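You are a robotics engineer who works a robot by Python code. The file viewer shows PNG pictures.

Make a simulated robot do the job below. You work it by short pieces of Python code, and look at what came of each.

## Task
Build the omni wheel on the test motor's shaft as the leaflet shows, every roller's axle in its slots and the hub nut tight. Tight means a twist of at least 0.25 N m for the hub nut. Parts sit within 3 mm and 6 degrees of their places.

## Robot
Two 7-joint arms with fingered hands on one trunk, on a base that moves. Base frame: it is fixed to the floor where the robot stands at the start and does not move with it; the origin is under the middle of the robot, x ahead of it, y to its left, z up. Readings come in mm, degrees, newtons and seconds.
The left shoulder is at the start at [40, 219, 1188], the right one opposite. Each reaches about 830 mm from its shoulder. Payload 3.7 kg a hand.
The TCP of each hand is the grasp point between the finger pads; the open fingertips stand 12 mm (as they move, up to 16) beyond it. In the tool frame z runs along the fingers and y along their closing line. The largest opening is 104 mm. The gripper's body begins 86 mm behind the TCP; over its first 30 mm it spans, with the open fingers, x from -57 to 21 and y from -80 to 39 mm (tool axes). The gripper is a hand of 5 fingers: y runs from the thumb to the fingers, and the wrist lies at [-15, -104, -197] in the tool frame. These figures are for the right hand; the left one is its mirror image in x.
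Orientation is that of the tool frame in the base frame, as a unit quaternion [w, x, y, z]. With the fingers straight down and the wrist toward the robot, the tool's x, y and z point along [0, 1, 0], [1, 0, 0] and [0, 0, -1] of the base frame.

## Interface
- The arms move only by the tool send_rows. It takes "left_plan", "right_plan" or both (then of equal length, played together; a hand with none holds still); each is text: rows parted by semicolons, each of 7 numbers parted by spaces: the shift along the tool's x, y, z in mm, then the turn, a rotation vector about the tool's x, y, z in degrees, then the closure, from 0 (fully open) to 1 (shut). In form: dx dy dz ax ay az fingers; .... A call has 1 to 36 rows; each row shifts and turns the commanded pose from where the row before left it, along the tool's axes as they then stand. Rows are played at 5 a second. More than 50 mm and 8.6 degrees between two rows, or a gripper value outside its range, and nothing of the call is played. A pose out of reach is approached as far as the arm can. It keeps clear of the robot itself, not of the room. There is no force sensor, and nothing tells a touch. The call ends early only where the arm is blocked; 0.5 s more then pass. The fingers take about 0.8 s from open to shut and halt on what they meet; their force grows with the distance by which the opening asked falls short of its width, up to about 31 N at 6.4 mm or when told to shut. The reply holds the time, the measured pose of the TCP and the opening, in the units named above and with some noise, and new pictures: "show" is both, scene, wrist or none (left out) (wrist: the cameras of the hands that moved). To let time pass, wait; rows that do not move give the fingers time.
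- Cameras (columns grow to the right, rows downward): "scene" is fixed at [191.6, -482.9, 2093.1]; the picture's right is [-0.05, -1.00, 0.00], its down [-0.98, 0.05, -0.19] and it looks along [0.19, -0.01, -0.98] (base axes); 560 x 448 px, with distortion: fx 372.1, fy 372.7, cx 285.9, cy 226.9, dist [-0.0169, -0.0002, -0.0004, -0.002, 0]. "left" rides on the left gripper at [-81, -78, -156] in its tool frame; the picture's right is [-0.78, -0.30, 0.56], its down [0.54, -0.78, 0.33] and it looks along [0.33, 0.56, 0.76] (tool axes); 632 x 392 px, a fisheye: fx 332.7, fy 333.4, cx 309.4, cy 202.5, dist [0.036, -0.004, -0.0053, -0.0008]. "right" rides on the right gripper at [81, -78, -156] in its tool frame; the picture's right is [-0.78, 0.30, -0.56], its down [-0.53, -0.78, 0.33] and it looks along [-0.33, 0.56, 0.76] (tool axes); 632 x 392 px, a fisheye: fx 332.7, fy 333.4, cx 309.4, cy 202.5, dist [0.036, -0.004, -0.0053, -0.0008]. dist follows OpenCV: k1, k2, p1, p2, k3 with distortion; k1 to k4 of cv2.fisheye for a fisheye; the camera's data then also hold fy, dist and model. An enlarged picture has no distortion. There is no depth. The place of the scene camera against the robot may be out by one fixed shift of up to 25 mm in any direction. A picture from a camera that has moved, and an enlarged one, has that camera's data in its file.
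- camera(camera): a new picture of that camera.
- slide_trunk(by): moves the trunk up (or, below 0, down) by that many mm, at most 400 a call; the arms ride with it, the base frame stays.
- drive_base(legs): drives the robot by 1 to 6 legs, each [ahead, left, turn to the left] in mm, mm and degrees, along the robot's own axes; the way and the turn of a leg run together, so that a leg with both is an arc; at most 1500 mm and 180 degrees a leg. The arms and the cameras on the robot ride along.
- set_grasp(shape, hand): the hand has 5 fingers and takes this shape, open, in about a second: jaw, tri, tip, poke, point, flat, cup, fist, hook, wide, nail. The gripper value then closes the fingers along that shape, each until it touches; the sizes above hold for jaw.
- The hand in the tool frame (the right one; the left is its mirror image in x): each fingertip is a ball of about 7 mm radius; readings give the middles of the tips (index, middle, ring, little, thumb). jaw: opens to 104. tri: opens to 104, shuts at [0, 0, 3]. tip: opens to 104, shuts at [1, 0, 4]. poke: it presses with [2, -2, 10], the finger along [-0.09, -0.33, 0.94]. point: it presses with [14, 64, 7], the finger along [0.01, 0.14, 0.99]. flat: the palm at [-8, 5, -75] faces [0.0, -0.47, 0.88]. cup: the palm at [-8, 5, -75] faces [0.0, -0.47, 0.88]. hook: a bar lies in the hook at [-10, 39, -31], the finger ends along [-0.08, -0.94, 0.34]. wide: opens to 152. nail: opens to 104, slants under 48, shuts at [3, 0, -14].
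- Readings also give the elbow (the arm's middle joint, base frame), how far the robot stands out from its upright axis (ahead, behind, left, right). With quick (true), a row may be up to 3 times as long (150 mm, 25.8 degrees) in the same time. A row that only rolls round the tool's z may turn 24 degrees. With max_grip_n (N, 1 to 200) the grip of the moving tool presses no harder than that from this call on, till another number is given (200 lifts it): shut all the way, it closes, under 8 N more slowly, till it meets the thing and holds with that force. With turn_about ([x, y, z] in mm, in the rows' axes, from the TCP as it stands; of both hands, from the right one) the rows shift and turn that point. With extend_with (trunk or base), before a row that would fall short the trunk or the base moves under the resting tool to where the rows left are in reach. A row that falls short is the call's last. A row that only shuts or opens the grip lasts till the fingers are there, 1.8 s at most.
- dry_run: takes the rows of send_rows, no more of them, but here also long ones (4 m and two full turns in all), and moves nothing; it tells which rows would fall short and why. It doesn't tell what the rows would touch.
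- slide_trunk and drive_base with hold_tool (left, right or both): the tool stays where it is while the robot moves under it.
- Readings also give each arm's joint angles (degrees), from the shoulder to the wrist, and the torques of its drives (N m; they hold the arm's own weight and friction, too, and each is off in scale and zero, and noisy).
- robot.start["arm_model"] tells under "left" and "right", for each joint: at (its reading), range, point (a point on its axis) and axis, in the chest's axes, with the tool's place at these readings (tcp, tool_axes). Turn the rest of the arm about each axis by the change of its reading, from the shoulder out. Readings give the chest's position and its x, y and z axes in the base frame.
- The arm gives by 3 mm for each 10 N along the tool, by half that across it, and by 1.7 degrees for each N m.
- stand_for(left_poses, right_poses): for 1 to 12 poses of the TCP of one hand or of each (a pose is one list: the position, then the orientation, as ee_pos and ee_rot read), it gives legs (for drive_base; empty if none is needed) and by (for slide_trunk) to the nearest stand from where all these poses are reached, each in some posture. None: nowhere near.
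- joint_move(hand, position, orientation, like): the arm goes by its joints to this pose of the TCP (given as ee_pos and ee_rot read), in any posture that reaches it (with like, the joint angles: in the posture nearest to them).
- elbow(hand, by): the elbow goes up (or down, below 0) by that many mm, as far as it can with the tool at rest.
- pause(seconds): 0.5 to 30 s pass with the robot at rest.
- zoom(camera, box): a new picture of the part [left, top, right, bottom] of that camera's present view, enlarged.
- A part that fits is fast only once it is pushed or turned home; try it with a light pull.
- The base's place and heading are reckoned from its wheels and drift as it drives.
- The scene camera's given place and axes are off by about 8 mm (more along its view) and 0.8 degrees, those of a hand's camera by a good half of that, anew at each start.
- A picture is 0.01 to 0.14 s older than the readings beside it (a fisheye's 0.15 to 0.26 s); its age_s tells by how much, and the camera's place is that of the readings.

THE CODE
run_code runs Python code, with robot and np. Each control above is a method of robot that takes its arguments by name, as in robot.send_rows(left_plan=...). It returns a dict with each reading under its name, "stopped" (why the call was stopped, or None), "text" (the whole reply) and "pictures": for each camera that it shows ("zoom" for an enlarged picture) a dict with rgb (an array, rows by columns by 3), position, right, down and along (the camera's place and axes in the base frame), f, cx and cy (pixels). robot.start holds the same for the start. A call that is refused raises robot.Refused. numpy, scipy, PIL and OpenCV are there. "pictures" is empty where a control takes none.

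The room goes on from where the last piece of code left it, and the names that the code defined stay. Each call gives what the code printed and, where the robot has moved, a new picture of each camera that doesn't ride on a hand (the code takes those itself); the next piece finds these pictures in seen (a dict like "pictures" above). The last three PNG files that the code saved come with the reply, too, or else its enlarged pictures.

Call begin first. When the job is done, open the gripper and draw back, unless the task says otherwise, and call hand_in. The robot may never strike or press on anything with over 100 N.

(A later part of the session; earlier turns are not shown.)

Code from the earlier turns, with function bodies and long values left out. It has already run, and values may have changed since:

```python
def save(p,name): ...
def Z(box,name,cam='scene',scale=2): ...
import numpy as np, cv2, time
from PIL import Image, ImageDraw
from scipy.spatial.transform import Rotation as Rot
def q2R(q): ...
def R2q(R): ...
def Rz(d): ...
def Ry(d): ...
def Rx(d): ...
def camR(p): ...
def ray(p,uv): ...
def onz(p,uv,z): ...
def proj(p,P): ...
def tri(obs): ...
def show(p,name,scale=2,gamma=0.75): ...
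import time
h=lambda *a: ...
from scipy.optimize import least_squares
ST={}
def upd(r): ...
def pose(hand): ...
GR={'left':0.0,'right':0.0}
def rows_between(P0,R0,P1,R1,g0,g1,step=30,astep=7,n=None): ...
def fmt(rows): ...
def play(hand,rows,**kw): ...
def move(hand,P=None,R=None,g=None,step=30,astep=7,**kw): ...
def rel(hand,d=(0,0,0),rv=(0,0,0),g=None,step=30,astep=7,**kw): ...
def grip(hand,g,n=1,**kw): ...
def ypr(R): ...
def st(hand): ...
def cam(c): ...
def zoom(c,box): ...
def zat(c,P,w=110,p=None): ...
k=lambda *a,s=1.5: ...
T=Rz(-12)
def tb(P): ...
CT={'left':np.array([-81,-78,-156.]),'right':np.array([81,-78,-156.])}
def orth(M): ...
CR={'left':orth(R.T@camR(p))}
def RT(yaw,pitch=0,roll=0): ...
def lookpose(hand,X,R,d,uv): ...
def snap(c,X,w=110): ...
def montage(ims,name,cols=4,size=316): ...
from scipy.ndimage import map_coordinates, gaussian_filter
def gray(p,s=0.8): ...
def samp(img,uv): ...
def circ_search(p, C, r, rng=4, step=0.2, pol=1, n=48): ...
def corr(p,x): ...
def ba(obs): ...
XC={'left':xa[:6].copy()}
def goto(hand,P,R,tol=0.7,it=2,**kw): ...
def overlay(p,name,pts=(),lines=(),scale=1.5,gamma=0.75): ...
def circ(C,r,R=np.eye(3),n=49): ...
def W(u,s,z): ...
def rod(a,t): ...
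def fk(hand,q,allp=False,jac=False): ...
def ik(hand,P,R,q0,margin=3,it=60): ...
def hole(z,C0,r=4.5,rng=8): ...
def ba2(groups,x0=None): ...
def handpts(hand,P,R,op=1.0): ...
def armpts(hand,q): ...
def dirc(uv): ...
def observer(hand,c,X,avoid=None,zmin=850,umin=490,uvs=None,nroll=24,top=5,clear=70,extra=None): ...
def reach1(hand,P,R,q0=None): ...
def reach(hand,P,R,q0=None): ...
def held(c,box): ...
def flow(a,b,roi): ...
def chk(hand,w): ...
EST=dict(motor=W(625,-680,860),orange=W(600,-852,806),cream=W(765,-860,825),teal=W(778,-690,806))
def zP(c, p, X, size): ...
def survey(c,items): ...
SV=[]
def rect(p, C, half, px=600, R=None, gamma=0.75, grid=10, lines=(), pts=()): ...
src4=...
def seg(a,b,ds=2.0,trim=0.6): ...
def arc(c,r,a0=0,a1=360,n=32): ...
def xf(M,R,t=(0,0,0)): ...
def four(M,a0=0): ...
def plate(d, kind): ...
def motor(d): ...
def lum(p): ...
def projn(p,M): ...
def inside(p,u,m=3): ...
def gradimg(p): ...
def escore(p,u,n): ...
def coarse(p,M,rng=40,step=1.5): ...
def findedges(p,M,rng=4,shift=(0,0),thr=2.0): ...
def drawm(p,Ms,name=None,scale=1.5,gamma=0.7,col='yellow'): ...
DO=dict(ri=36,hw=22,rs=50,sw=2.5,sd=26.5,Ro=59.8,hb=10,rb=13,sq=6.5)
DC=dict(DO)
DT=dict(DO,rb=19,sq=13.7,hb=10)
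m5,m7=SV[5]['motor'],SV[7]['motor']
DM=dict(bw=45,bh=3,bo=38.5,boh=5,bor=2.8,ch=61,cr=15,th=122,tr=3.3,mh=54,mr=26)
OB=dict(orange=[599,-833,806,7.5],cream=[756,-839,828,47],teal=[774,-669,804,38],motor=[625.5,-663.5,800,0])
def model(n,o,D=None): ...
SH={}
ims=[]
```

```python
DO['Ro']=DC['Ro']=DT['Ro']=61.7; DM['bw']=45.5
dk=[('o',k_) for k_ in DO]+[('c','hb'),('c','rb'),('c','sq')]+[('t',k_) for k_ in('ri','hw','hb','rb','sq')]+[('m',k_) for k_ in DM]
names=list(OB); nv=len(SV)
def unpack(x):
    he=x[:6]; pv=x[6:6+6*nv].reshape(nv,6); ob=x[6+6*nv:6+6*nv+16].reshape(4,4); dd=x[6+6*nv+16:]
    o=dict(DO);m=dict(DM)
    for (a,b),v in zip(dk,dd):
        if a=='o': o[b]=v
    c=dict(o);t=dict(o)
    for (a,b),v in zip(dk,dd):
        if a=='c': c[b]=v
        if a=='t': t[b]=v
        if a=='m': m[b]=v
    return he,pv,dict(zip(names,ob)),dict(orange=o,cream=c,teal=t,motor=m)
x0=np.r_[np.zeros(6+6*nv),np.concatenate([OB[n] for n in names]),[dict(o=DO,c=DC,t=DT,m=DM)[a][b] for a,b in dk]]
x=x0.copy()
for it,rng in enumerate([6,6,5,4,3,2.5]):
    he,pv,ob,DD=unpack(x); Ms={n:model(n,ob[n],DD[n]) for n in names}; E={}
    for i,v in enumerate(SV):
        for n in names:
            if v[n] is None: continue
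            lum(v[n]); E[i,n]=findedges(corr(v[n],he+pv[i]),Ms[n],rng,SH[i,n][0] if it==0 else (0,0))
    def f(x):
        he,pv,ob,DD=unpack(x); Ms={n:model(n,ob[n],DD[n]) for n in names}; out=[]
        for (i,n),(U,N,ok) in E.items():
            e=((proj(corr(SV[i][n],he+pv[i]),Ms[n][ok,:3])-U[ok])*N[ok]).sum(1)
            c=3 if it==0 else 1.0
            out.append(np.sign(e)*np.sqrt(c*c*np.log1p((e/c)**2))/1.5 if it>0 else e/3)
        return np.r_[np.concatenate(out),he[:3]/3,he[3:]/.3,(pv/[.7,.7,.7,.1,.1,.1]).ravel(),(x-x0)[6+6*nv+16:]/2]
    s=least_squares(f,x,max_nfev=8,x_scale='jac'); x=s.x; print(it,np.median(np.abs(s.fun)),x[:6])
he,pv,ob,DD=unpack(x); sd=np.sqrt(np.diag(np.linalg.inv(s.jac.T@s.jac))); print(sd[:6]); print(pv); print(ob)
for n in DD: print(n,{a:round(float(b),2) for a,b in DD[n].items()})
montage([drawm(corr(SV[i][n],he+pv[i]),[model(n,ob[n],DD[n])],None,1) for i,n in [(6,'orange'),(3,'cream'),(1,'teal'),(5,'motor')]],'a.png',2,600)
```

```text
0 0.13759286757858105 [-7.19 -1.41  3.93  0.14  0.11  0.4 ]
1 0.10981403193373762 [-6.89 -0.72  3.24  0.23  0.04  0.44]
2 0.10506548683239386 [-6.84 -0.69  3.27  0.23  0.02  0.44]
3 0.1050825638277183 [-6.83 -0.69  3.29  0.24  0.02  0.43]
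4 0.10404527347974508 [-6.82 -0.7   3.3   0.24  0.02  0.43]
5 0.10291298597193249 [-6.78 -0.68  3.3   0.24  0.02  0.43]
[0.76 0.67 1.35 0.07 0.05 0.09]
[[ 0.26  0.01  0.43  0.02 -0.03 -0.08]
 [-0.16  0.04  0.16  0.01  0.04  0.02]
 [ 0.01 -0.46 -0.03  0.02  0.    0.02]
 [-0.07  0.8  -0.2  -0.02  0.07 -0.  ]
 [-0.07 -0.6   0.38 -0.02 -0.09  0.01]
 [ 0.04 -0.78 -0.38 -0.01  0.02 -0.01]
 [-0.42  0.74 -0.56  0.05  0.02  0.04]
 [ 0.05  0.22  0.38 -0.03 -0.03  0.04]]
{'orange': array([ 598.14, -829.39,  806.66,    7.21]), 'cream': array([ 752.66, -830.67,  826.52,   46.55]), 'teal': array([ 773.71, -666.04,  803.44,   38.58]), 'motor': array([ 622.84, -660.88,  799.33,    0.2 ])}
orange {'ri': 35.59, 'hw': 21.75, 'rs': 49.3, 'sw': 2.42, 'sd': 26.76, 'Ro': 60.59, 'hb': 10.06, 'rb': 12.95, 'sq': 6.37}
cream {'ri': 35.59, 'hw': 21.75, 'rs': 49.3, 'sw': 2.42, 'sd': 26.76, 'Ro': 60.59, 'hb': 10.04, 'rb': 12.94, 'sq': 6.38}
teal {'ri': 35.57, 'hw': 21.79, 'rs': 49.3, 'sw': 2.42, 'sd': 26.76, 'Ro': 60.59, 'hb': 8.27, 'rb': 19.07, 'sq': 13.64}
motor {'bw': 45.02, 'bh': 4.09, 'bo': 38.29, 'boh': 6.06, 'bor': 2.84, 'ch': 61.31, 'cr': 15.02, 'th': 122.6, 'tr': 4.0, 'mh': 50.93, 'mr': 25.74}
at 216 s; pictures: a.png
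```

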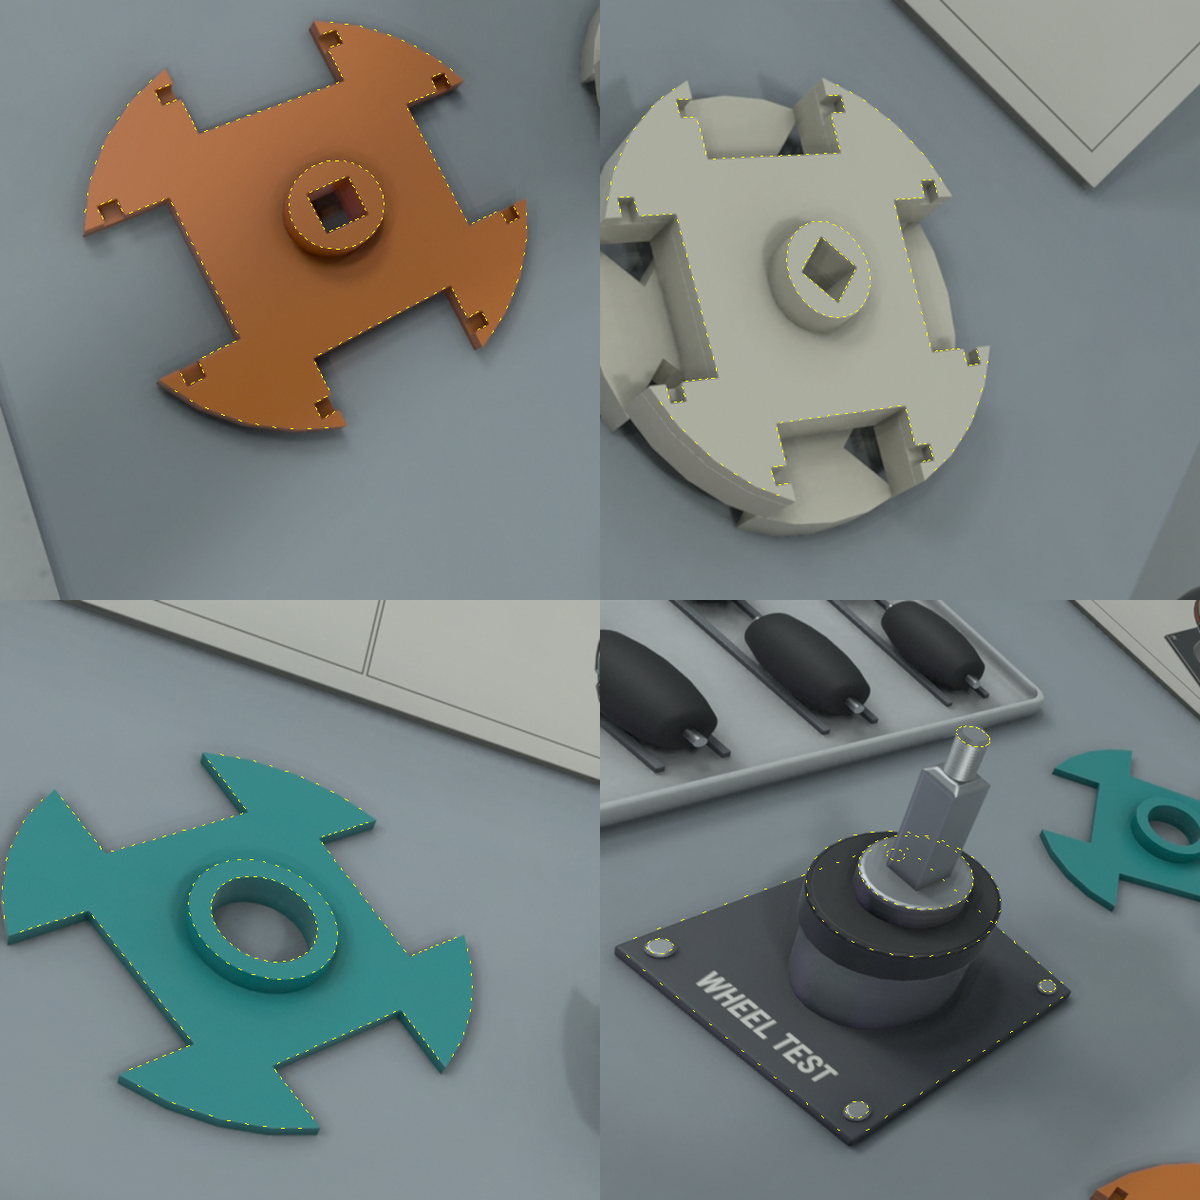

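```python
XC['right']=he.copy(); OB={n:np.array(v) for n,v in ob.items()}; DIM=DD
DIM['teal'].update(ri=35.59,hw=21.75)
MC=W(*OB['motor'][:2],0)
X=MC+[0,0,870]
for c in [W(560,-330,1000),W(520,-340,980),W(620,-330,1000),W(480,-360,980),W(560,-380,980)]:
    print(tb(c)); o=observer('left',c,X,None,top=3,nroll=18,zmin=880,extra=lambda t:t[:,1].min()>-440,uvs=[(220,130),(150,200),(100,200),(130,110),(80,130),(200,60),(300,60),(130,300)])
```

```text
[ 560. -330. 1000.]
[ 520. -340.  980.]
[ 620. -330. 1000.]
[ 480. -360.  980.]
[ 560. -380.  980.]
at 216 s; pictures: none, as the robot has not moved
```

```python
for c in [W(560,-160,1040),W(620,-160,1040),W(500,-180,1040),W(680,-170,1040)]:
    print(tb(c)); o=observer('left',c,X,None,top=3,nroll=18,zmin=900,extra=lambda t:t[:,1].min()>-345,uvs=[(220,130),(150,200),(100,200),(130,110),(80,130),(200,60),(300,60),(130,300)])
st('left')
```

```text
[ 560. -160. 1040.]
93 [ 455.33 -310.57  982.1 ] [ -79.42   77.45 -145.95] [ 38.  85. -50. 106. 148. -74.  78.] (489, 110)
94 [ 442.25 -302.34  986.55] [-151.2    82.09  142.46] [ 41.  85. -50. 106. 144. -83.  92.] (539, 130)
106 [ 464.27 -320.9   996.11] [172.32  70.03  91.9 ] [ 43.  84. -45. 111. 140. -79. 121.] (519, 200)
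[ 620. -160. 1040.]
99 [ 505.75 -305.1   986.38] [162.37  74.67  90.28] [ 48.  71. -45.  96. 132. -93. 115.] (519, 200)
101 [ 499.97 -308.11 1014.76] [-142.66   73.6   150.78] [ 46.  71. -46.  93. 145. -92. 101.] (489, 110)
108 [ 529.32 -325.11 1001.29] [179.2   69.87  97.36] [ 47.  70. -42.  98. 134. -86. 127.] (469, 200)
[ 500. -180. 1040.]
91 [ 406.01 -321.77  950.28] [-23.71  80.47 -91.37] [ 38.  97. -58. 121. 143. -60.  74.] (539, 130)
92 [ 436.72 -326.04  932.06] [ 10.28  76.35 -66.66] [ 38.  97. -59. 125. 134. -47.  84.] (519, 200)
165 [ 662.96 -272.78  997.37] [-73.15 -46.95   6.43] [ 40.  66. -36.  88. 147. -46. -80.] (539, 130)
[ 680. -170. 1040.]
103 [ 569.14 -319.29  990.97] [173.28  75.79 100.59] [ 53.  58. -43.  82. 127. -98. 116.] (469, 200)
121 [ 541.89 -299.47 1006.15] [-140.18   76.04  161.9 ] [  55.   58.  -47.   75.  137. -106.   95.] (489, 110)
128 [ 552.77 -314.12 1044.82] [-168.66   61.78  124.78] [  66.   60.  -61.   76.  149. -103.  115.] (489, 110)
left P [ 475.3 -368.  1000.6] ypr [-12.09   0.02   0.16] w 59.7 q [66, 74, -47, 131, 68, -86, 50] t 216.2
at 216 s; pictures: none, as the robot has not moved
```

```python
o=observer('left',W(620,-160,1040),X,None,top=1,nroll=18,zmin=900,extra=lambda t:t[:,1].min()>-345,uvs=[(220,130),(150,200),(100,200),(130,110),(80,130),(200,60),(300,60),(130,300)])
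OBS_P,OBS_R,OBS_Q=o[0][1:4]
grip('left',0.85)
rel('left',[0,0,30])
r=upd(robot.joint_move(hand='left',position=[float(a) for a in OBS_P],orientation=R2q(OBS_R),like=[float(a) for a in OBS_Q])); st('left')
move('right',W(598,-829,960),RT(-12),g=0.6); st('right')
def upright(p,X,size,px=600,gamma=0.7,up=(0,0,1)):
    o=np.array(p['position'],float); a=np.array(X)-o; d=np.linalg.norm(a); a/=d; r=np.cross(a,up); r/=np.linalg.norm(r); dn=np.cross(a,r)
    q=dict(position=o,right=r,down=dn,along=a,f=px*d/size,cx=px/2-.5,cy=px/2-.5)
    g=(np.arange(px)-q['cx'])/q['f']; A,B=np.meshgrid(g,g); P=o+100*(a+A[...,None]*r+B[...,None]*dn)
    uv=proj(p,P.reshape(-1,3)).reshape(px,px,2).astype('float32')
    q['rgb']=cv2.remap(np.asarray(p['rgb']).astype('uint8'),uv[...,0],uv[...,1],cv2.INTER_CUBIC); return q
p=cam('left'); show(p,'a.png',1.5)
z=zP('left',p,X,170); print(z['f'],z['rgb'].shape); drawm(upright(corr(z,XC['left']),X,170,800),[model('motor',OB['motor'],DIM['motor'])],'b.png',1)
```

```text
99 [ 505.75 -305.1   986.38] [162.37  74.67  90.28] [ 48.  71. -45.  96. 132. -93. 115.] (519, 200)
left P [ 429.9 -402.3  987.7] ypr [161.78  74.26  89.78] w 15.2 q [49, 72, -45, 96, 133, -94, 115] t 220.7
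right P [ 412.6 -934.8  958.1] ypr [-11.77  -0.37  -0.45] w 41.1 q [102, 70, -99, 123, 63, -68, 59] t 223.4
1152.9 (632, 632, 3)
at 223 s; pictures: scene, a.png, b.png
```

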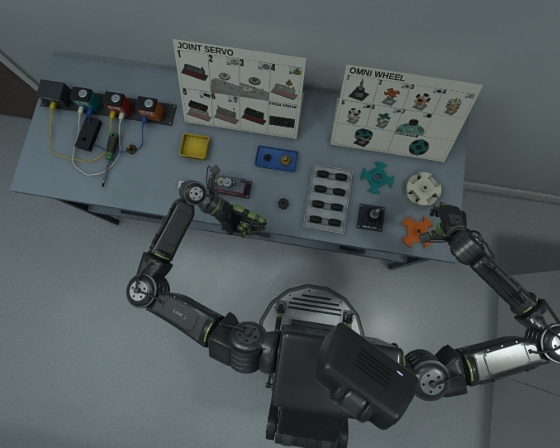

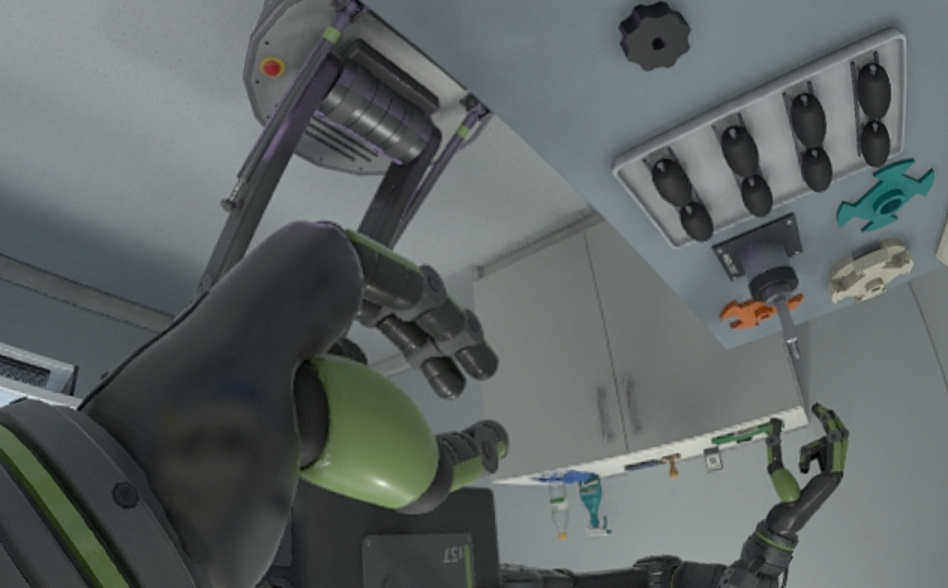

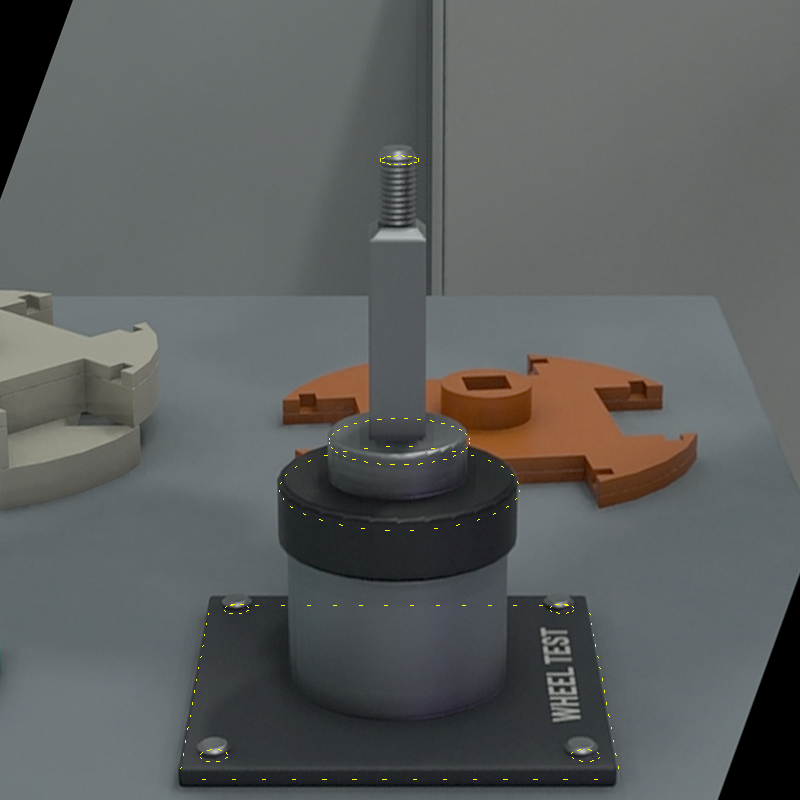

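```python
src5=r'''
def cylsil(c,r,z0,z1,cam,n=6):
    c=np.array(c,float); d=np.array(cam)[:2]-c[:2]; L=np.linalg.norm(d); d/=L; t=np.array([-d[1],d[0]]); a=r/L; b=np.sqrt(1-a*a); out=[]
    for s in(1,-1):
        xy=c[:2]+r*(a*d+s*b*t); out.append(seg([*xy,z0],[*xy,z1],n))
    return np.vstack(out)
def hid_cyl(X,cam,c,r,z0,z1):
    # does the ray from X to cam pass the upright cylinder?
    d=cam-X; o=X[:,:2]-np.array(c)[:2]; A=(d[:,:2]**2).sum(1); B=(o*d[:,:2]).sum(1); C=(o**2).sum(1)-r*r; D=B*B-A*C
    sq=np.sqrt(np.maximum(D,0)); t0=np.maximum((-B-sq)/A,0.002); t1=(-B+sq)/A
    za=X[:,2]+t0*d[:,2]; zb=X[:,2]+t1*d[:,2]
    return (D>0)&(t1>t0)&(np.maximum(za,zb)>z0)&(np.minimum(za,zb)<z1)
def motor_world(cam,zfrom=0):
    o=OB['motor']; d=DIM['motor']; R=T@Rz(o[3]); c=W(*o[:3]); z=c[2]
    M=[xf(four(seg([d['bw'],-d['bw'],d['bh']],[d['bw'],d['bw'],d['bh']],14,2)),R,c),xf(four(arc([d['bo'],d['bo'],d['boh']],d['bor'],n=8)),R,c),cylsil(c,d.get('br',24),z+10,z+36,cam,8),cylsil(c,d.get('kr',26),z+41,z+49,cam,3),cylsil(c,4,z+110,z+121,cam,6)]
    cl=R.T@(cam-c)
    for sx in(1,-1):
        for sy in(1,-1):
            if (cl[0]*sx>6)!=(cl[1]*sy>6): M.append(xf(seg([6*sx,6*sy,64],[6*sx,6*sy,102],14),R,c))
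    M=np.vstack(M); X=M[:,:3]
    h_=hid_cyl(X,cam,c,23,z,z+51)|hid_cyl(X,cam,c,25,z+40,z+51)|hid_cyl(X,cam,c,14,z,z+61)|hid_cyl(X,cam,c,3.5,z,z+122)
    return M[~h_]
def plate_local(n,camloc):
    d=DIM[n]; M=plate(d,n); return M[~hid_cyl(M[:,:3],camloc,[0,0,0],d['rb']-.3,0,d['hb']-.1)]
def plate_world(n,cam,o=None):
    o=OB[n] if o is None else o; R=T@Rz(o[3]); c=W(*o[:3]); return xf(plate_local(n,R.T@(cam-c)),R,c)
def rv2R(v): return cv2.Rodrigues(np.radians(np.array(v,float)))[0]
class View:
    def __init__(s,c,targets):
        s.c=c; s.full=cam(c); s.P,s.R=pose(c); s.x0=XC[c].copy(); s.x=(XL[c] if c in XL else XC[c]).copy()
        s.pics=[z for z in (zP(c,s.full,np.array(X,float),size) for X,size in targets) if z is not None]
        for z in s.pics: lum(z); gradimg(z)
    def pic(s,i=0): return corr(s.pics[i],s.x)
    def pos(s): return np.array(corr(s.full,s.x)['position'])
    def tool(s):
        q=corr(s.full,s.x); n=corr(dict(position=CT[s.c],right=CR[s.c][:,0],down=CR[s.c][:,1],along=CR[s.c][:,2]),XC[s.c])
        R=orth(camR(q))@camR(n).T; return q['position']-R@n['position'],R
XL={}
def fit(views,statics,movers=(),rngs=(7,5,3,2),camsig=(1.0,0.2),verbose=True,fixcam=False):
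    # statics: functions cam->M (world); movers: dicts with fn(camloc)->M local, P, R, sig(6), optional views
    nv=len(views); nm=len(movers); x=np.r_[np.concatenate([v.x for v in views]),np.zeros(6*nm)]
    x0=np.r_[np.concatenate([v.x if fixcam else v.x0 for v in views]),np.zeros(6*nm)]
    sig=np.r_[np.tile(np.repeat((0.01,0.001) if fixcam else camsig,3),nv),np.concatenate([m['sig'] for m in movers]) if nm else []]
    def mp(x,j):
        y=x[6*nv+6*j:6*nv+6*j+6]; m=movers[j]; return m['P']+m['R']@y[:3],m['R']@rv2R(y[3:])
    for it,rng in enumerate(rngs):
        E=[]
        for i,v in enumerate(views):
            for z in v.pics:
                p=corr(z,x[6*i:6*i+6]); cp=p['position']
                for sfn in statics:
                    M=sfn(cp)
                    if len(M)==0: continue
                    M=M[inside(p,proj(p,M[:,:3]),12)]
                    if len(M)>2:
                        U,N,ok=findedges(p,M,rng); E.append((i,z,-1,M[ok,:3],U[ok],N[ok],len(M)))
                for j,m in enumerate(movers):
                    if 'views' in m and i not in m['views']: continue
                    P,R=mp(x,j); Ml=m['fn'](R.T@(cp-P))
                    if 'mask' in m: Ml=Ml[m['mask'](xf(Ml,R,P)[:,:3],cp)]
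                    if len(Ml)==0: continue
                    Ml=Ml[inside(p,proj(p,xf(Ml,R,P)[:,:3]),12)]
                    if len(Ml)>2:
                        U,N,ok=findedges(p,xf(Ml,R,P),rng); E.append((i,z,j,Ml[ok,:3],U[ok],N[ok],len(Ml)))
        E=[e for e in E if len(e[3])]
        def raw(x):
            out=[]; cs={}; ms=[mp(x,j) for j in range(nm)]
            for i,z,j,X,U,N,n0 in E:
                if id(z) not in cs: cs[id(z)]=corr(z,x[6*i:6*i+6])
                if j>=0: X=X@ms[j][1].T+ms[j][0]
                out.append(((proj(cs[id(z)],X)-U)*N).sum(1))
            return out
        c=max(0.7,rng/3)
        for gn in range(4):
            e=np.concatenate(raw(x)); J=np.array([(np.concatenate(raw(x+1e-3*np.eye(len(x))[a]))-e)/1e-3 for a in range(len(x))]).T if gn==0 else J
            w=1/(1+(e/c)**2)/1.0**2; H=J.T@(J*w[:,None])+np.diag(1/sig**2); x=x-np.linalg.solve(H,J.T@(w*e)+(x-x0)/sig**2)
    for i,v in enumerate(views): v.x=x[6*i:6*i+6].copy()
    sd=np.sqrt(np.diag(np.linalg.inv(H)))
    for j,m in enumerate(movers): m['P'],m['R']=mp(x,j); m['sd']=sd[6*nv+6*j:6*nv+6*j+6]
    if verbose:
        for i,v in enumerate(views):
            s=''
            for j in range(-1,nm):
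                ee=[(e,E_[6]) for e,E_ in zip(raw(x),E) if E_[0]==i and E_[2]==j]
                if ee: s+=' [%d: %d/%d]'%(j,sum((np.abs(e)<1).sum() for e,_ in ee),sum(n for _,n in ee))
            print(' view',v.c,'dx',v.x-v.x0,s)
    return x
def precoarse(v,Mfn,i=0,rng=25):
    p=v.pic(i); M=Mfn(p['position']); sh,sc=coarse(p,M,rng,1.5); X=M[:,:3].mean(0); u=proj(p,X)
    d=ray(p,u+sh)[0]*np.linalg.norm(X-p['position']); v.x[:3]+=camR(p).T@(X-d-p['position']); return sh,sc
def tbpose(P,R):
    return np.r_[tb(P),Rot.from_matrix(T.T@R).as_euler('ZYX',degrees=True)]
def pw(n): return lambda c: plate_world(n,c)
'''
exec(src5)
vl=View('left',[(W(*OB['motor'][:2],860),150),(W(*OB['cream'][:3]),150),(W(*OB['teal'][:3]),150)])
print(precoarse(vl,motor_world))
t=time.time(); fit([vl],[motor_world,pw('cream'),pw('teal')],camsig=(2,.4)); print(time.time()-t)
drawm(upright(vl.pic(0),X,150,800),[motor_world(vl.pos()),plate_world('orange',vl.pos())],'a.png',1)
vr=View('right',[(W(*OB['orange'][:3]),150),(W(*OB['motor'][:2],850),150),(W(*OB['cream'][:3]),150)])
fit([vr],[motor_world,pw('orange'),pw('cream')]); Pt,Rt=vr.tool(); print(tb(Pt),ypr(Rt),tb(vr.P),ypr(vr.R))
drawm(vr.pic(1),[motor_world(vr.pos())],'b.png',1.2)
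```

```text
(array([5., 5.]), np.float64(0.7889070112384781))
 view left dx [-4.19 -0.3  -4.24  0.12 -0.03 -0.05]  [-1: 1013/1080]
0.11803579330444336
 view right dx [-0.15  1.07 -1.13  0.16  0.06 -0.1 ]  [-1: 142/634]
[ 597.02 -828.17  958.94] [-11.51  -0.52  -0.5 ] [ 597.94 -828.59  958.1 ] [-11.77  -0.37  -0.45]
at 223 s; pictures: a.png, b.png
```

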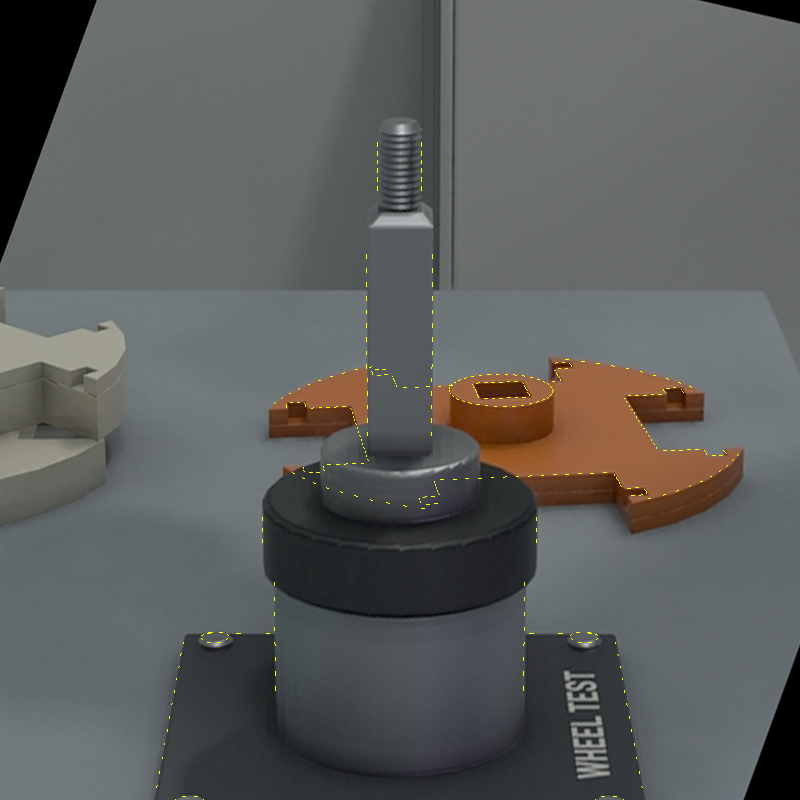

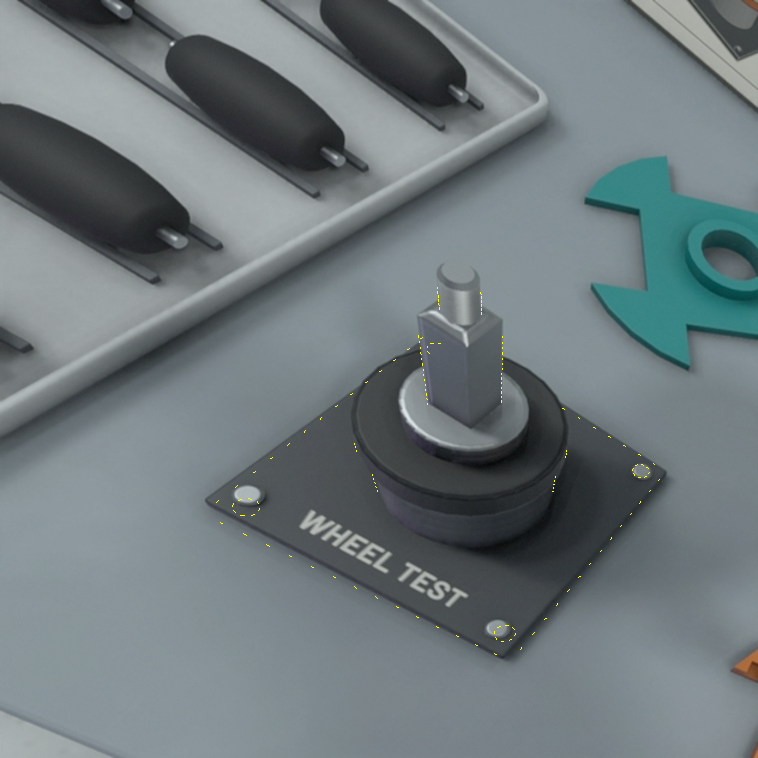

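```python
upd(robot.pause(seconds=0.5))
vr=View('right',[(W(*OB['orange'][:3]),150),(W(*OB['motor'][:2],850),150),(W(*OB['cream'][:3]),150)])
al=lambda c:[motor_world(c),plate_world('orange',c),plate_world('cream',c),plate_world('teal',c)]
ims=[drawm(vr.pic(i),al(vr.pos()),None,1) for i in range(len(vr.pics))]
fit([vr],[motor_world,pw('orange'),pw('cream'),pw('teal')]); Pt,Rt=vr.tool(); print(tb(Pt),ypr(Rt),tb(vr.P),ypr(vr.R))
ims+=[drawm(vr.pic(i),al(vr.pos()),None,1) for i in range(len(vr.pics))]
montage(ims,'a.png',len(vr.pics),450)
```

```text
view right dx [ 0.61 -0.36  1.13 -0.03  0.06  0.11]  [-1: 742/777]
[ 599.06 -829.03  957.73] [-11.64  -0.29  -0.44] [ 598.06 -828.67  957.9 ] [-11.61  -0.12  -0.39]
at 224 s; pictures: scene, a.png
```

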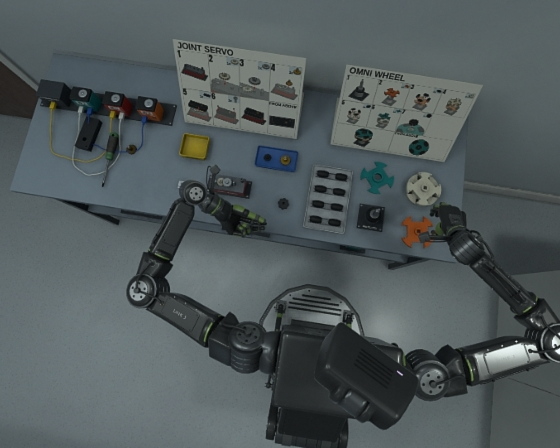

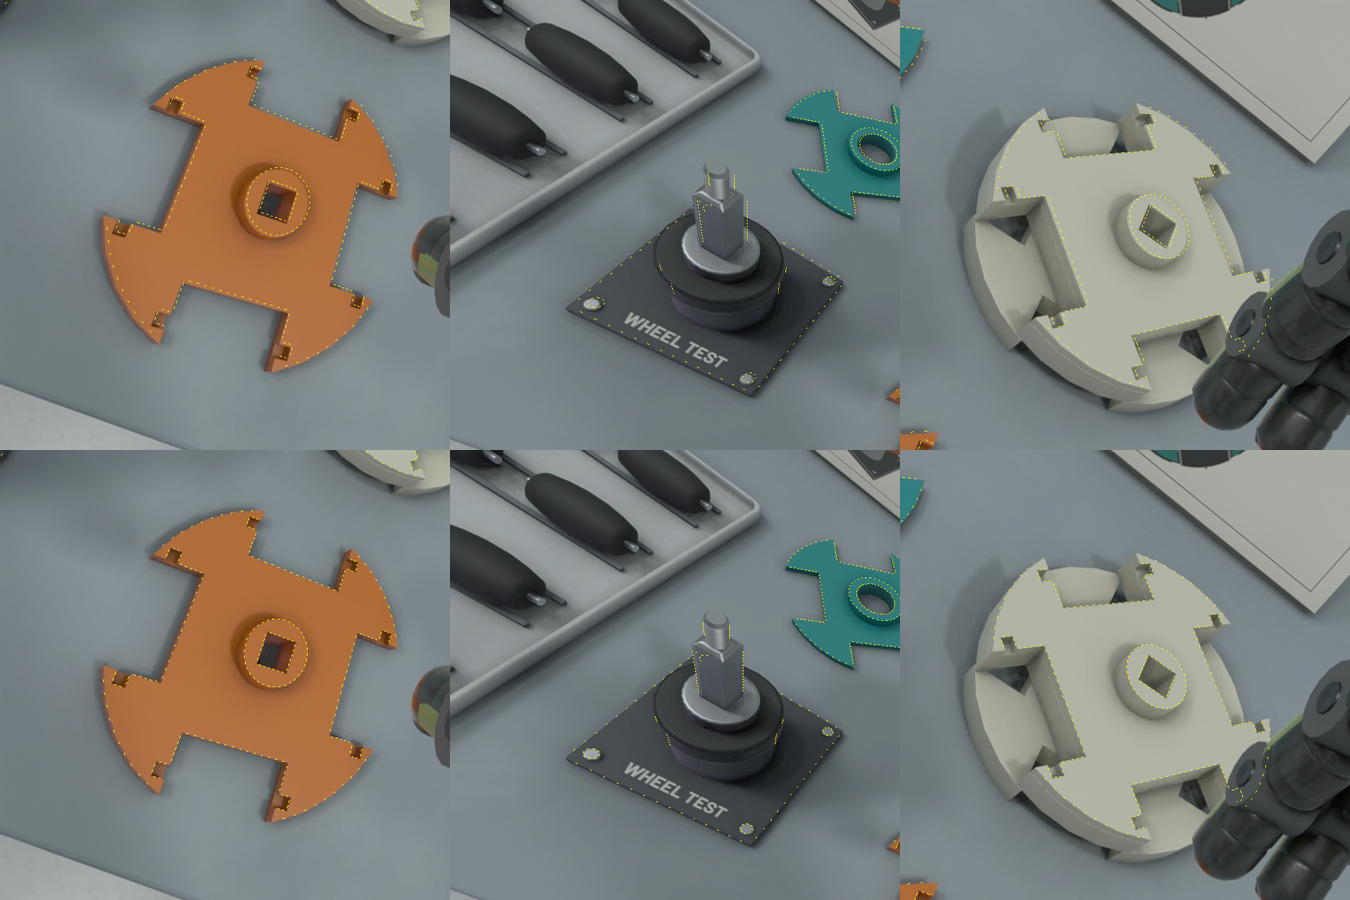

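```python
def settle(): upd(robot.pause(seconds=0.5))
def tips(hand,P=None,R=None):
    if P is None: P,R=pose(hand)
    t=np.array(ST[hand+'_fingertips']); return P+t[[0,1,4]]@R.T
def vmove(hand,v,P,R,**kw):
    Pt,Rt=v.tool(); return play(hand,rows_between(Pt,Rt,np.array(P,float),R,GR[hand],kw.pop('g',GR[hand]),kw.pop('step',20),kw.pop('astep',6)),**kw)
O=W(*OB['orange'][:3])
Rg=RT(-5); Pg=O+[0,0,11.8]-Rg@[0,1,0]
vmove('right',vr,Pg+[0,0,14],Rg); settle(); st('right'); print(ST['right_fingertips'],ST['right_joint torques'])
vr=View('right',[(O,150),(W(*OB['motor'][:2],850),150)])
fit([vr],[motor_world,pw('orange'),pw('teal')]); Pt,Rt=vr.tool(); print(tb(Pt),ypr(Rt),tb(Pg))
vl=View('left',[(O+[0,0,15],110),(W(*OB['motor'][:2],830),150),(W(*OB['teal'][:3]),150)]); precoarse(vl,motor_world,1); fit([vl],[motor_world,pw('cream'),pw('teal')],camsig=(2,.4)); XL['left']=vl.x.copy()
a=overlay(vr.pic(0),None,tips('right',Pt,Rt),scale=1); b=overlay(upright(vl.pic(0),O+[0,0,15],100,632),None,tips('right',Pt,Rt),scale=1)
montage([a,b],'a.png',2,632)
```

```text
right P [ 410.  -933.7  833. ] ypr [-5.27  0.17  0.15] w 41.2 q [85, 69, -106, 118, 45, -50, 62] t 226.3
[[9.0, 28.4, 4.6], [-7.5, 28.5, 4.1], [-24.9, -7.1, -55.4], [-37.7, -8.2, -61.2], [-0.3, -29.6, 3.5]] [12.5, 2.67, 9.32, 1.0, -0.76, 0.25, 0.19]
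 view right dx [-0.27 -0.82  1.39 -0.02 -0.05  0.21]  [-1: 523/571]
[ 596.63 -828.34  831.56] [-5.29  0.18  0.17] [ 597.14 -829.51  818.46]
 view left dx [-4.27 -0.78 -3.84  0.13  0.02 -0.03]  [-1: 672/731]
at 226 s; pictures: scene, a.png
```

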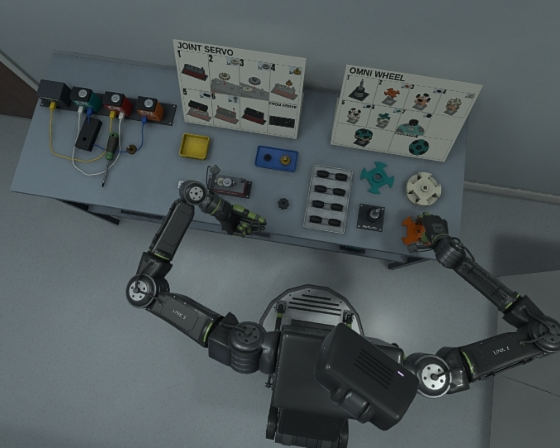

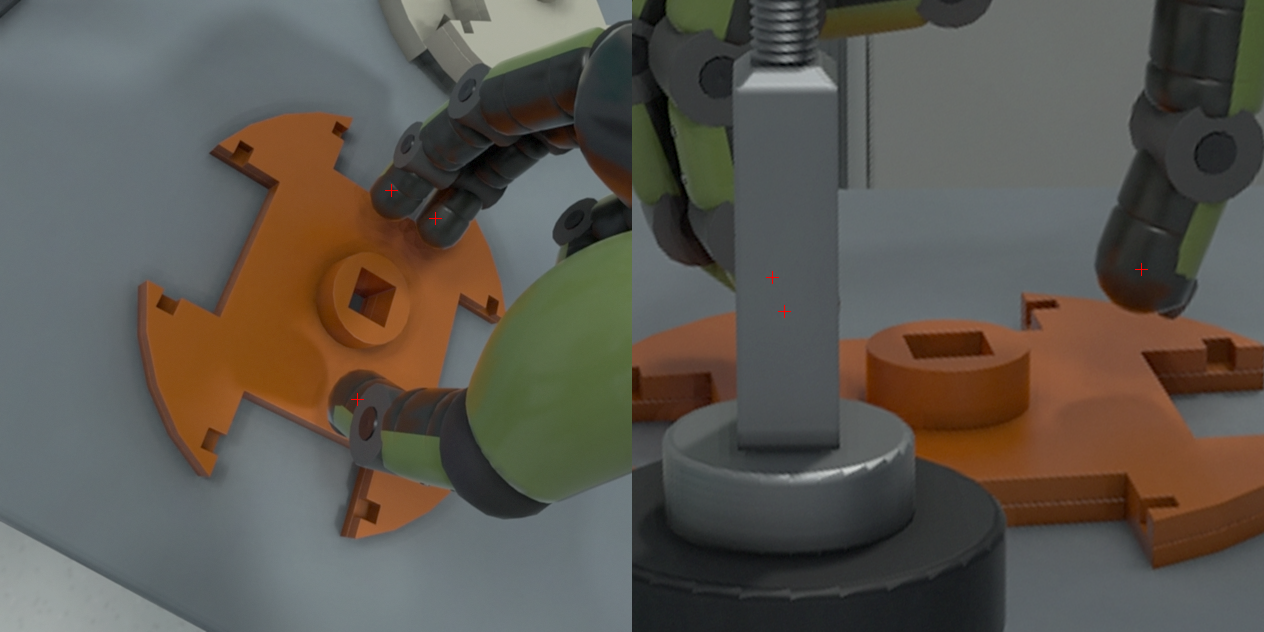

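```python
def wrench(hand,tau0,n=1):
    q=np.array(ST[hand+'_joint angles']); _,_,J=fk(hand,q,jac=True); J=J*180/np.pi; J[:3]/=1000; J[3:]/=200
    d=np.array(ST[hand+'_joint torques'])-tau0; wgt=1/np.array([.3,.3,.2,.2,.07,.07,.05])
    F=np.linalg.lstsq(J[:3].T*wgt[:,None],-d*wgt,rcond=None)[0]
    return T.T@np.array(ST['chest axes']).T@F
def tau(hand): return np.array(ST[hand+'_joint torques'])
def look_r(targets,statics,movers=(),**kw):
    v=View('right',targets); fit([v],statics,movers,**kw); return v
tg=[(O,150),(W(*OB['motor'][:2],850),150)]; sts=[motor_world,pw('orange'),pw('teal')]
vmove('right',vr,Pg+[0,0,3],Rg,step=5); settle(); t0=tau('right')
for i in range(5):
    vr=look_r(tg,sts,verbose=False); Pt,Rt=vr.tool(); F=wrench('right',t0); print(tb(Pt),ypr(Rt),'F',F,tau('right'))
    if F[2]>2.0 or i==4: break
    rel('right',[0,0,-1]); settle()
vl=View('left',[(O+[0,0,15],110)])
a=overlay(vr.pic(0),None,tips('right',Pt,Rt),scale=1); b=overlay(upright(vl.pic(0),O+[0,0,15],80,632),None,tips('right',Pt,Rt),scale=1)
montage([a,b],'a.png',2,632)
```

```text
[ 597.54 -829.99  821.64] [-4.77 -0.17  0.18] F [0. 0. 0.] [12.56  2.2   9.2   0.37 -0.68  0.31  0.23]
[ 597.29 -829.88  820.68] [-4.78 -0.16  0.19] F [ 1.01 -0.25 -1.02] [12.67  1.9   9.19  1.06 -0.69  0.33  0.21]
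[ 596.93 -828.76  819.6 ] [-4.77 -0.16  0.2 ] F [ 0.2  -0.16 -0.85] [12.42  2.41  9.64  0.55 -0.7   0.41  0.23]
[ 597.18 -829.6   818.94] [-4.76 -0.2   0.2 ] F [-0.3   0.39  1.9 ] [11.73  1.93  8.61  0.19 -0.69  0.08  0.16]
[ 597.17 -829.4   818.81] [-4.74 -0.2   0.19] F [-0.78 -0.15  3.64] [11.42  1.9   7.97  0.14 -0.6   0.14  0.23]
at 231 s; pictures: scene, a.png
```

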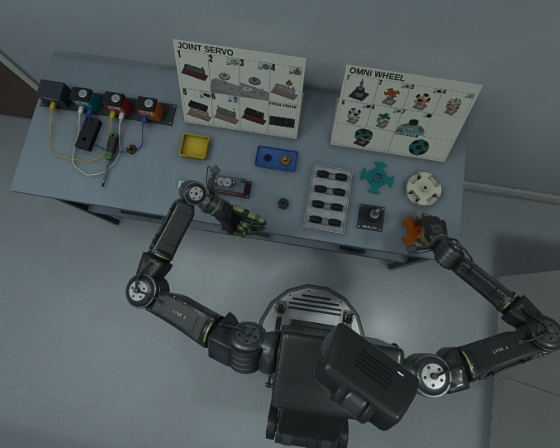

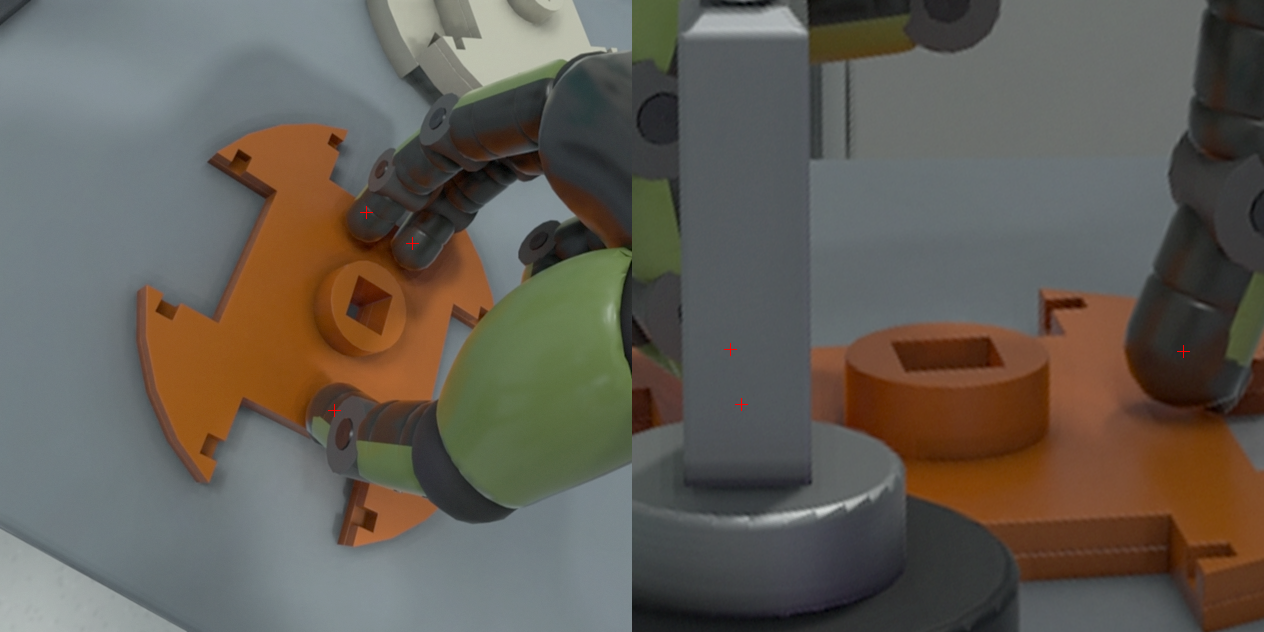

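```python
def held_mover(n,P,R,sig=(3,3,3,3,3,3)): return dict(fn=lambda c:plate_local(n,c),P=np.array(P,float),R=np.array(R),sig=np.array(sig,float))
grip('right',0.74,n=4,max_grip_n=8); grip('right',1.0,n=5); settle(); st('right'); print(ST['right_fingertips'],wrench('right',t0))
mo=held_mover('orange',O,T@Rz(OB['orange'][3]))
def track(m,targets,statics,verbose=False,rngs=(7,5,3,2)):
    v=View('right',targets); fit([v],statics,[m],verbose=verbose,rngs=rngs); Pt,Rt=v.tool()
    m['rel']=(Rt.T@(m['P']-Pt),Rt.T@m['R']); print('t',ST['time_s'],'w',ST['right_width'],'part',tbpose(m['P'],m['R']),'in hand',m['rel'][0],'tcp',tb(Pt)); return v
tg=[(O,150),(W(*OB['motor'][:2],850),150),(W(*OB['cream'][:3]),150)]; sts=[motor_world,pw('cream'),pw('teal')]
vr=track(mo,tg,sts,True); vl=View('left',[(O+[0,0,15],110)]); ims=[show(upright(vl.pic(0),O+[0,0,15],80,632),None,1)]
rel('right',[0,0,5],step=2); settle(); mo['P']=mo['P']+[0,0,4]
vr=track(mo,tg,sts,True)
for i in range(3):
    upd(robot.pause(seconds=3)); vr=track(mo,tg,sts)
print(ST['right_fingertips'])
vl=View('left',[(O+[0,0,15],110)]); ims+=[show(upright(vl.pic(0),O+[0,0,15],80,632),None,1)]
montage(ims,'a.png',2,632); drawm(vr.pic(0),[xf(plate(DIM['orange'],'orange'),mo['R'],mo['P'])],'b.png',1.3)
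```

```text
right P [ 410.  -934.9  819.6] ypr [-4.78 -0.15  0.33] w 22.4 q [83, 69, -106, 117, 42, -48, 63] t 235.4
[[9.1, 17.4, 3.4], [-9.3, 17.6, 3.9], [-25.5, -5.5, -64.7], [-37.2, -4.5, -70.6], [-0.2, -17.1, 1.8]] [-0.27 -0.22  3.66]
 view right dx [-0.31 -0.68  0.9  -0.05 -0.09  0.08]  [-1: 244/339] [0: 148/257]
t 235.4 w 22.4 part [ 597.75 -829.55  806.96    7.21    0.04    0.02] in hand [-0.47  1.   11.99] tcp [ 596.68 -829.27  818.95]
 view right dx [ 0.32 -0.71  1.05 -0.07 -0.02  0.02]  [-1: 491/618] [0: 147/299]
t 236.9 w 22.2 part [ 598.24 -829.71  810.38    7.88    0.12    0.87] in hand [-0.4   0.87 12.43] tcp [ 597.3  -829.46  822.81]
t 239.9 w 22.2 part [ 598.29 -829.91  810.45    6.97   -0.62   -0.68] in hand [-0.75  0.96 12.34] tcp [ 597.21 -829.33  822.8 ]
t 242.9 w 21.5 part [ 598.39 -829.65  810.29    8.75    0.09    0.75] in hand [-0.51  1.08 12.51] tcp [ 597.23 -829.33  822.8 ]
t 245.9 w 22.8 part [ 598.22 -829.28  810.41    6.59    1.34   -0.1 ] in hand [-0.13  0.98 12.39] tcp [ 597.21 -829.32  822.8 ]
[[8.7, 17.5, 4.4], [-8.8, 17.7, 4.5], [-24.9, -4.6, -66.7], [-37.2, -4.5, -70.6], [1.3, -17.1, 1.6]]
at 246 s; pictures: scene, a.png, b.png
```

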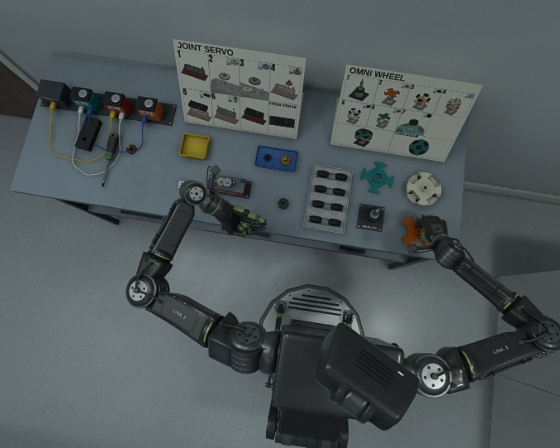

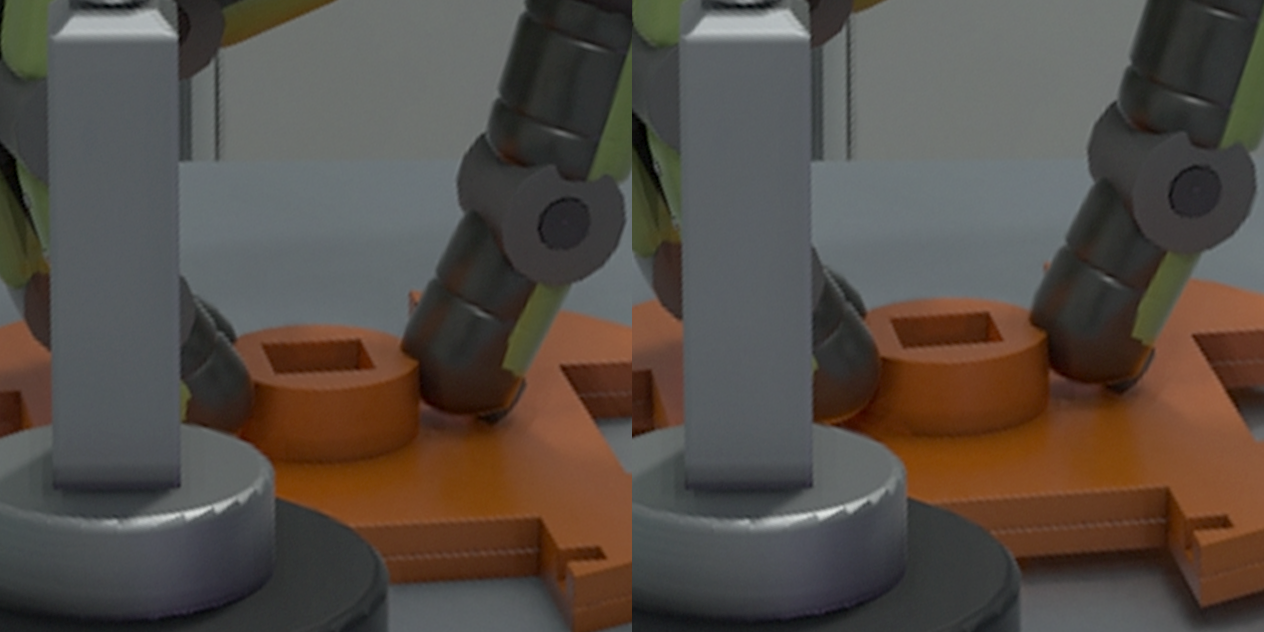

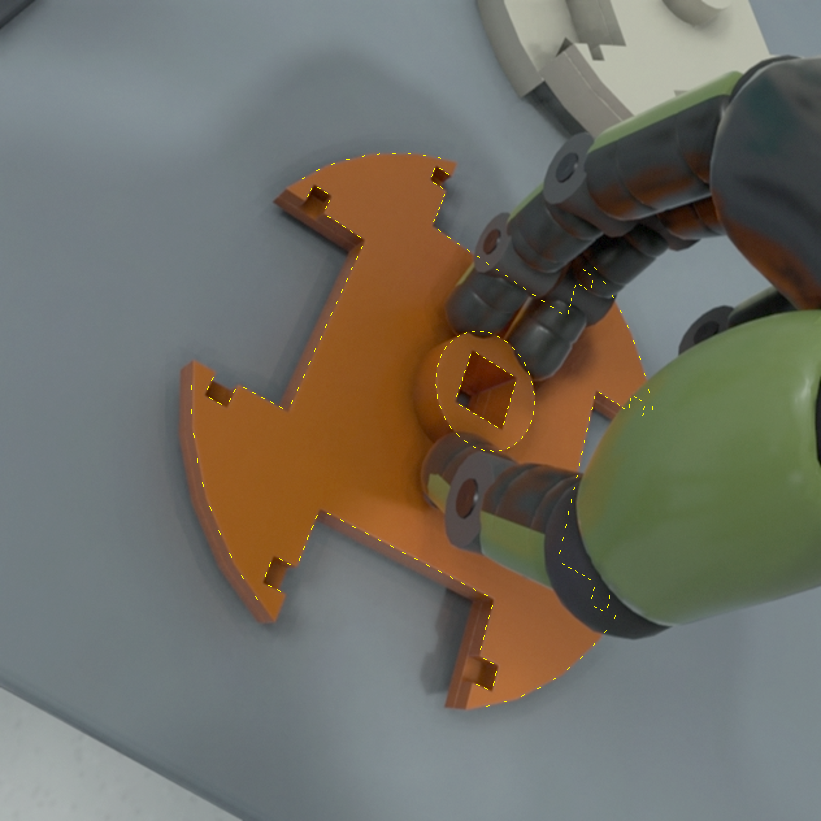

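```python
def smooth(hand,P0,R0,P1,R1,n,g=None,**kw):
    rv=Rot.from_matrix(R0.T@R1).as_rotvec(); s=(1-np.cos(np.pi*np.arange(n+1)/n))/2; rows=[]; g0=GR[hand]; g=g0 if g is None else g
    for i in range(n):
        R=R0@Rot.from_rotvec(rv*s[i]).as_matrix(); ds=s[i+1]-s[i]
        rows.append(list(R.T@(np.array(P1)-P0)*ds)+list(np.degrees(rv)*ds)+[g0+(g-g0)*s[i+1]])
    return play(hand,rows,**kw)
def srel(hand,d,n,rv=(0,0,0),**kw):
    P0,R0=pose(hand); return smooth(hand,P0,R0,P0+np.array(d,float),rv2R(rv)@R0,n,**kw)
srel('right',[0,0,128],14); st('right'); chk('right',19)
Pt,Rt=pose('right')
relP=np.array([-0.45,0.97,12.4]); Rtgt=RT(-4.77+0.2-7.5)
Ptgt=MC+[0,0,938]-Rtgt@relP
smooth('right',Pt,Rt,Ptgt,Rtgt,14); settle(); st('right'); chk('right',19)
def both(m,Xc,statics,rt,lt,verbose=True):
    vr=View('right',rt); vl=View('left',lt)
    Pt,Rt=vr.tool(); m['P']=Pt+Rt@m['rel'][0]; m['R']=Rt@m['rel'][1]
    fit([vr,vl],statics,[m],verbose=verbose); XL['left']=vl.x.copy(); Pt,Rt=vr.tool()
    m['rel']=(Rt.T@(m['P']-Pt),Rt.T@m['R']); print('t',ST['time_s'],'w',ST['right_width'],'part',tbpose(m['P'],m['R']),'in hand',m['rel'][0],'tcp',tb(Pt),ypr(Rt)); return vr,vl
Xc=MC+[0,0,930]
sts=[motor_world,pw('cream'),pw('teal')]
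rt=[(Xc,150),(W(*OB['teal'][:3]),150),(MC+[0,0,810],150)]; lt=[(Xc,150),(MC+[0,0,830],150),(W(*OB['teal'][:3]),150)]
vr,vl=both(mo,Xc,sts,rt,lt); print(OB['motor'])
def pm(m,n): return xf(plate(DIM[n],n),m['R'],m['P'])
montage([drawm(vr.pic(0),[pm(mo,'orange'),motor_world(vr.pos())],None,1),drawm(upright(vl.pic(0),Xc,140,632),[pm(mo,'orange'),motor_world(vl.pos())],None,1)],'a.png',2,632)
```

```text
right P [ 410.  -935.   951.5] ypr [-4.78 -0.15  0.33] w 21.5 q [96, 73, -96, 122, 64, -63, 50] t 249.0
right P [ 471.5 -774.5  950.4] ypr [-12.09   0.23  -0.11] w 21.6 q [94, 39, -94, 116, 55, -80, 82] t 253.1
 view right dx [-1.43 -1.1  -0.04  0.03  0.05 -0.07]  [-1: 505/1001] [0: 37/375]
 view left dx [-4.04  0.3  -3.64  0.17  0.12 -0.07]  [-1: 837/916] [0: 28/264]
t 253.1 w 21.6 part [ 623.41 -658.89  936.89    0.87    1.18    0.03] in hand [-0.58  0.67 12.83] tcp [ 622.77 -658.29  949.71] [-12.09   0.16  -0.09]
[ 622.84 -660.88  799.33    0.2 ]
at 253 s; pictures: scene, a.png
```

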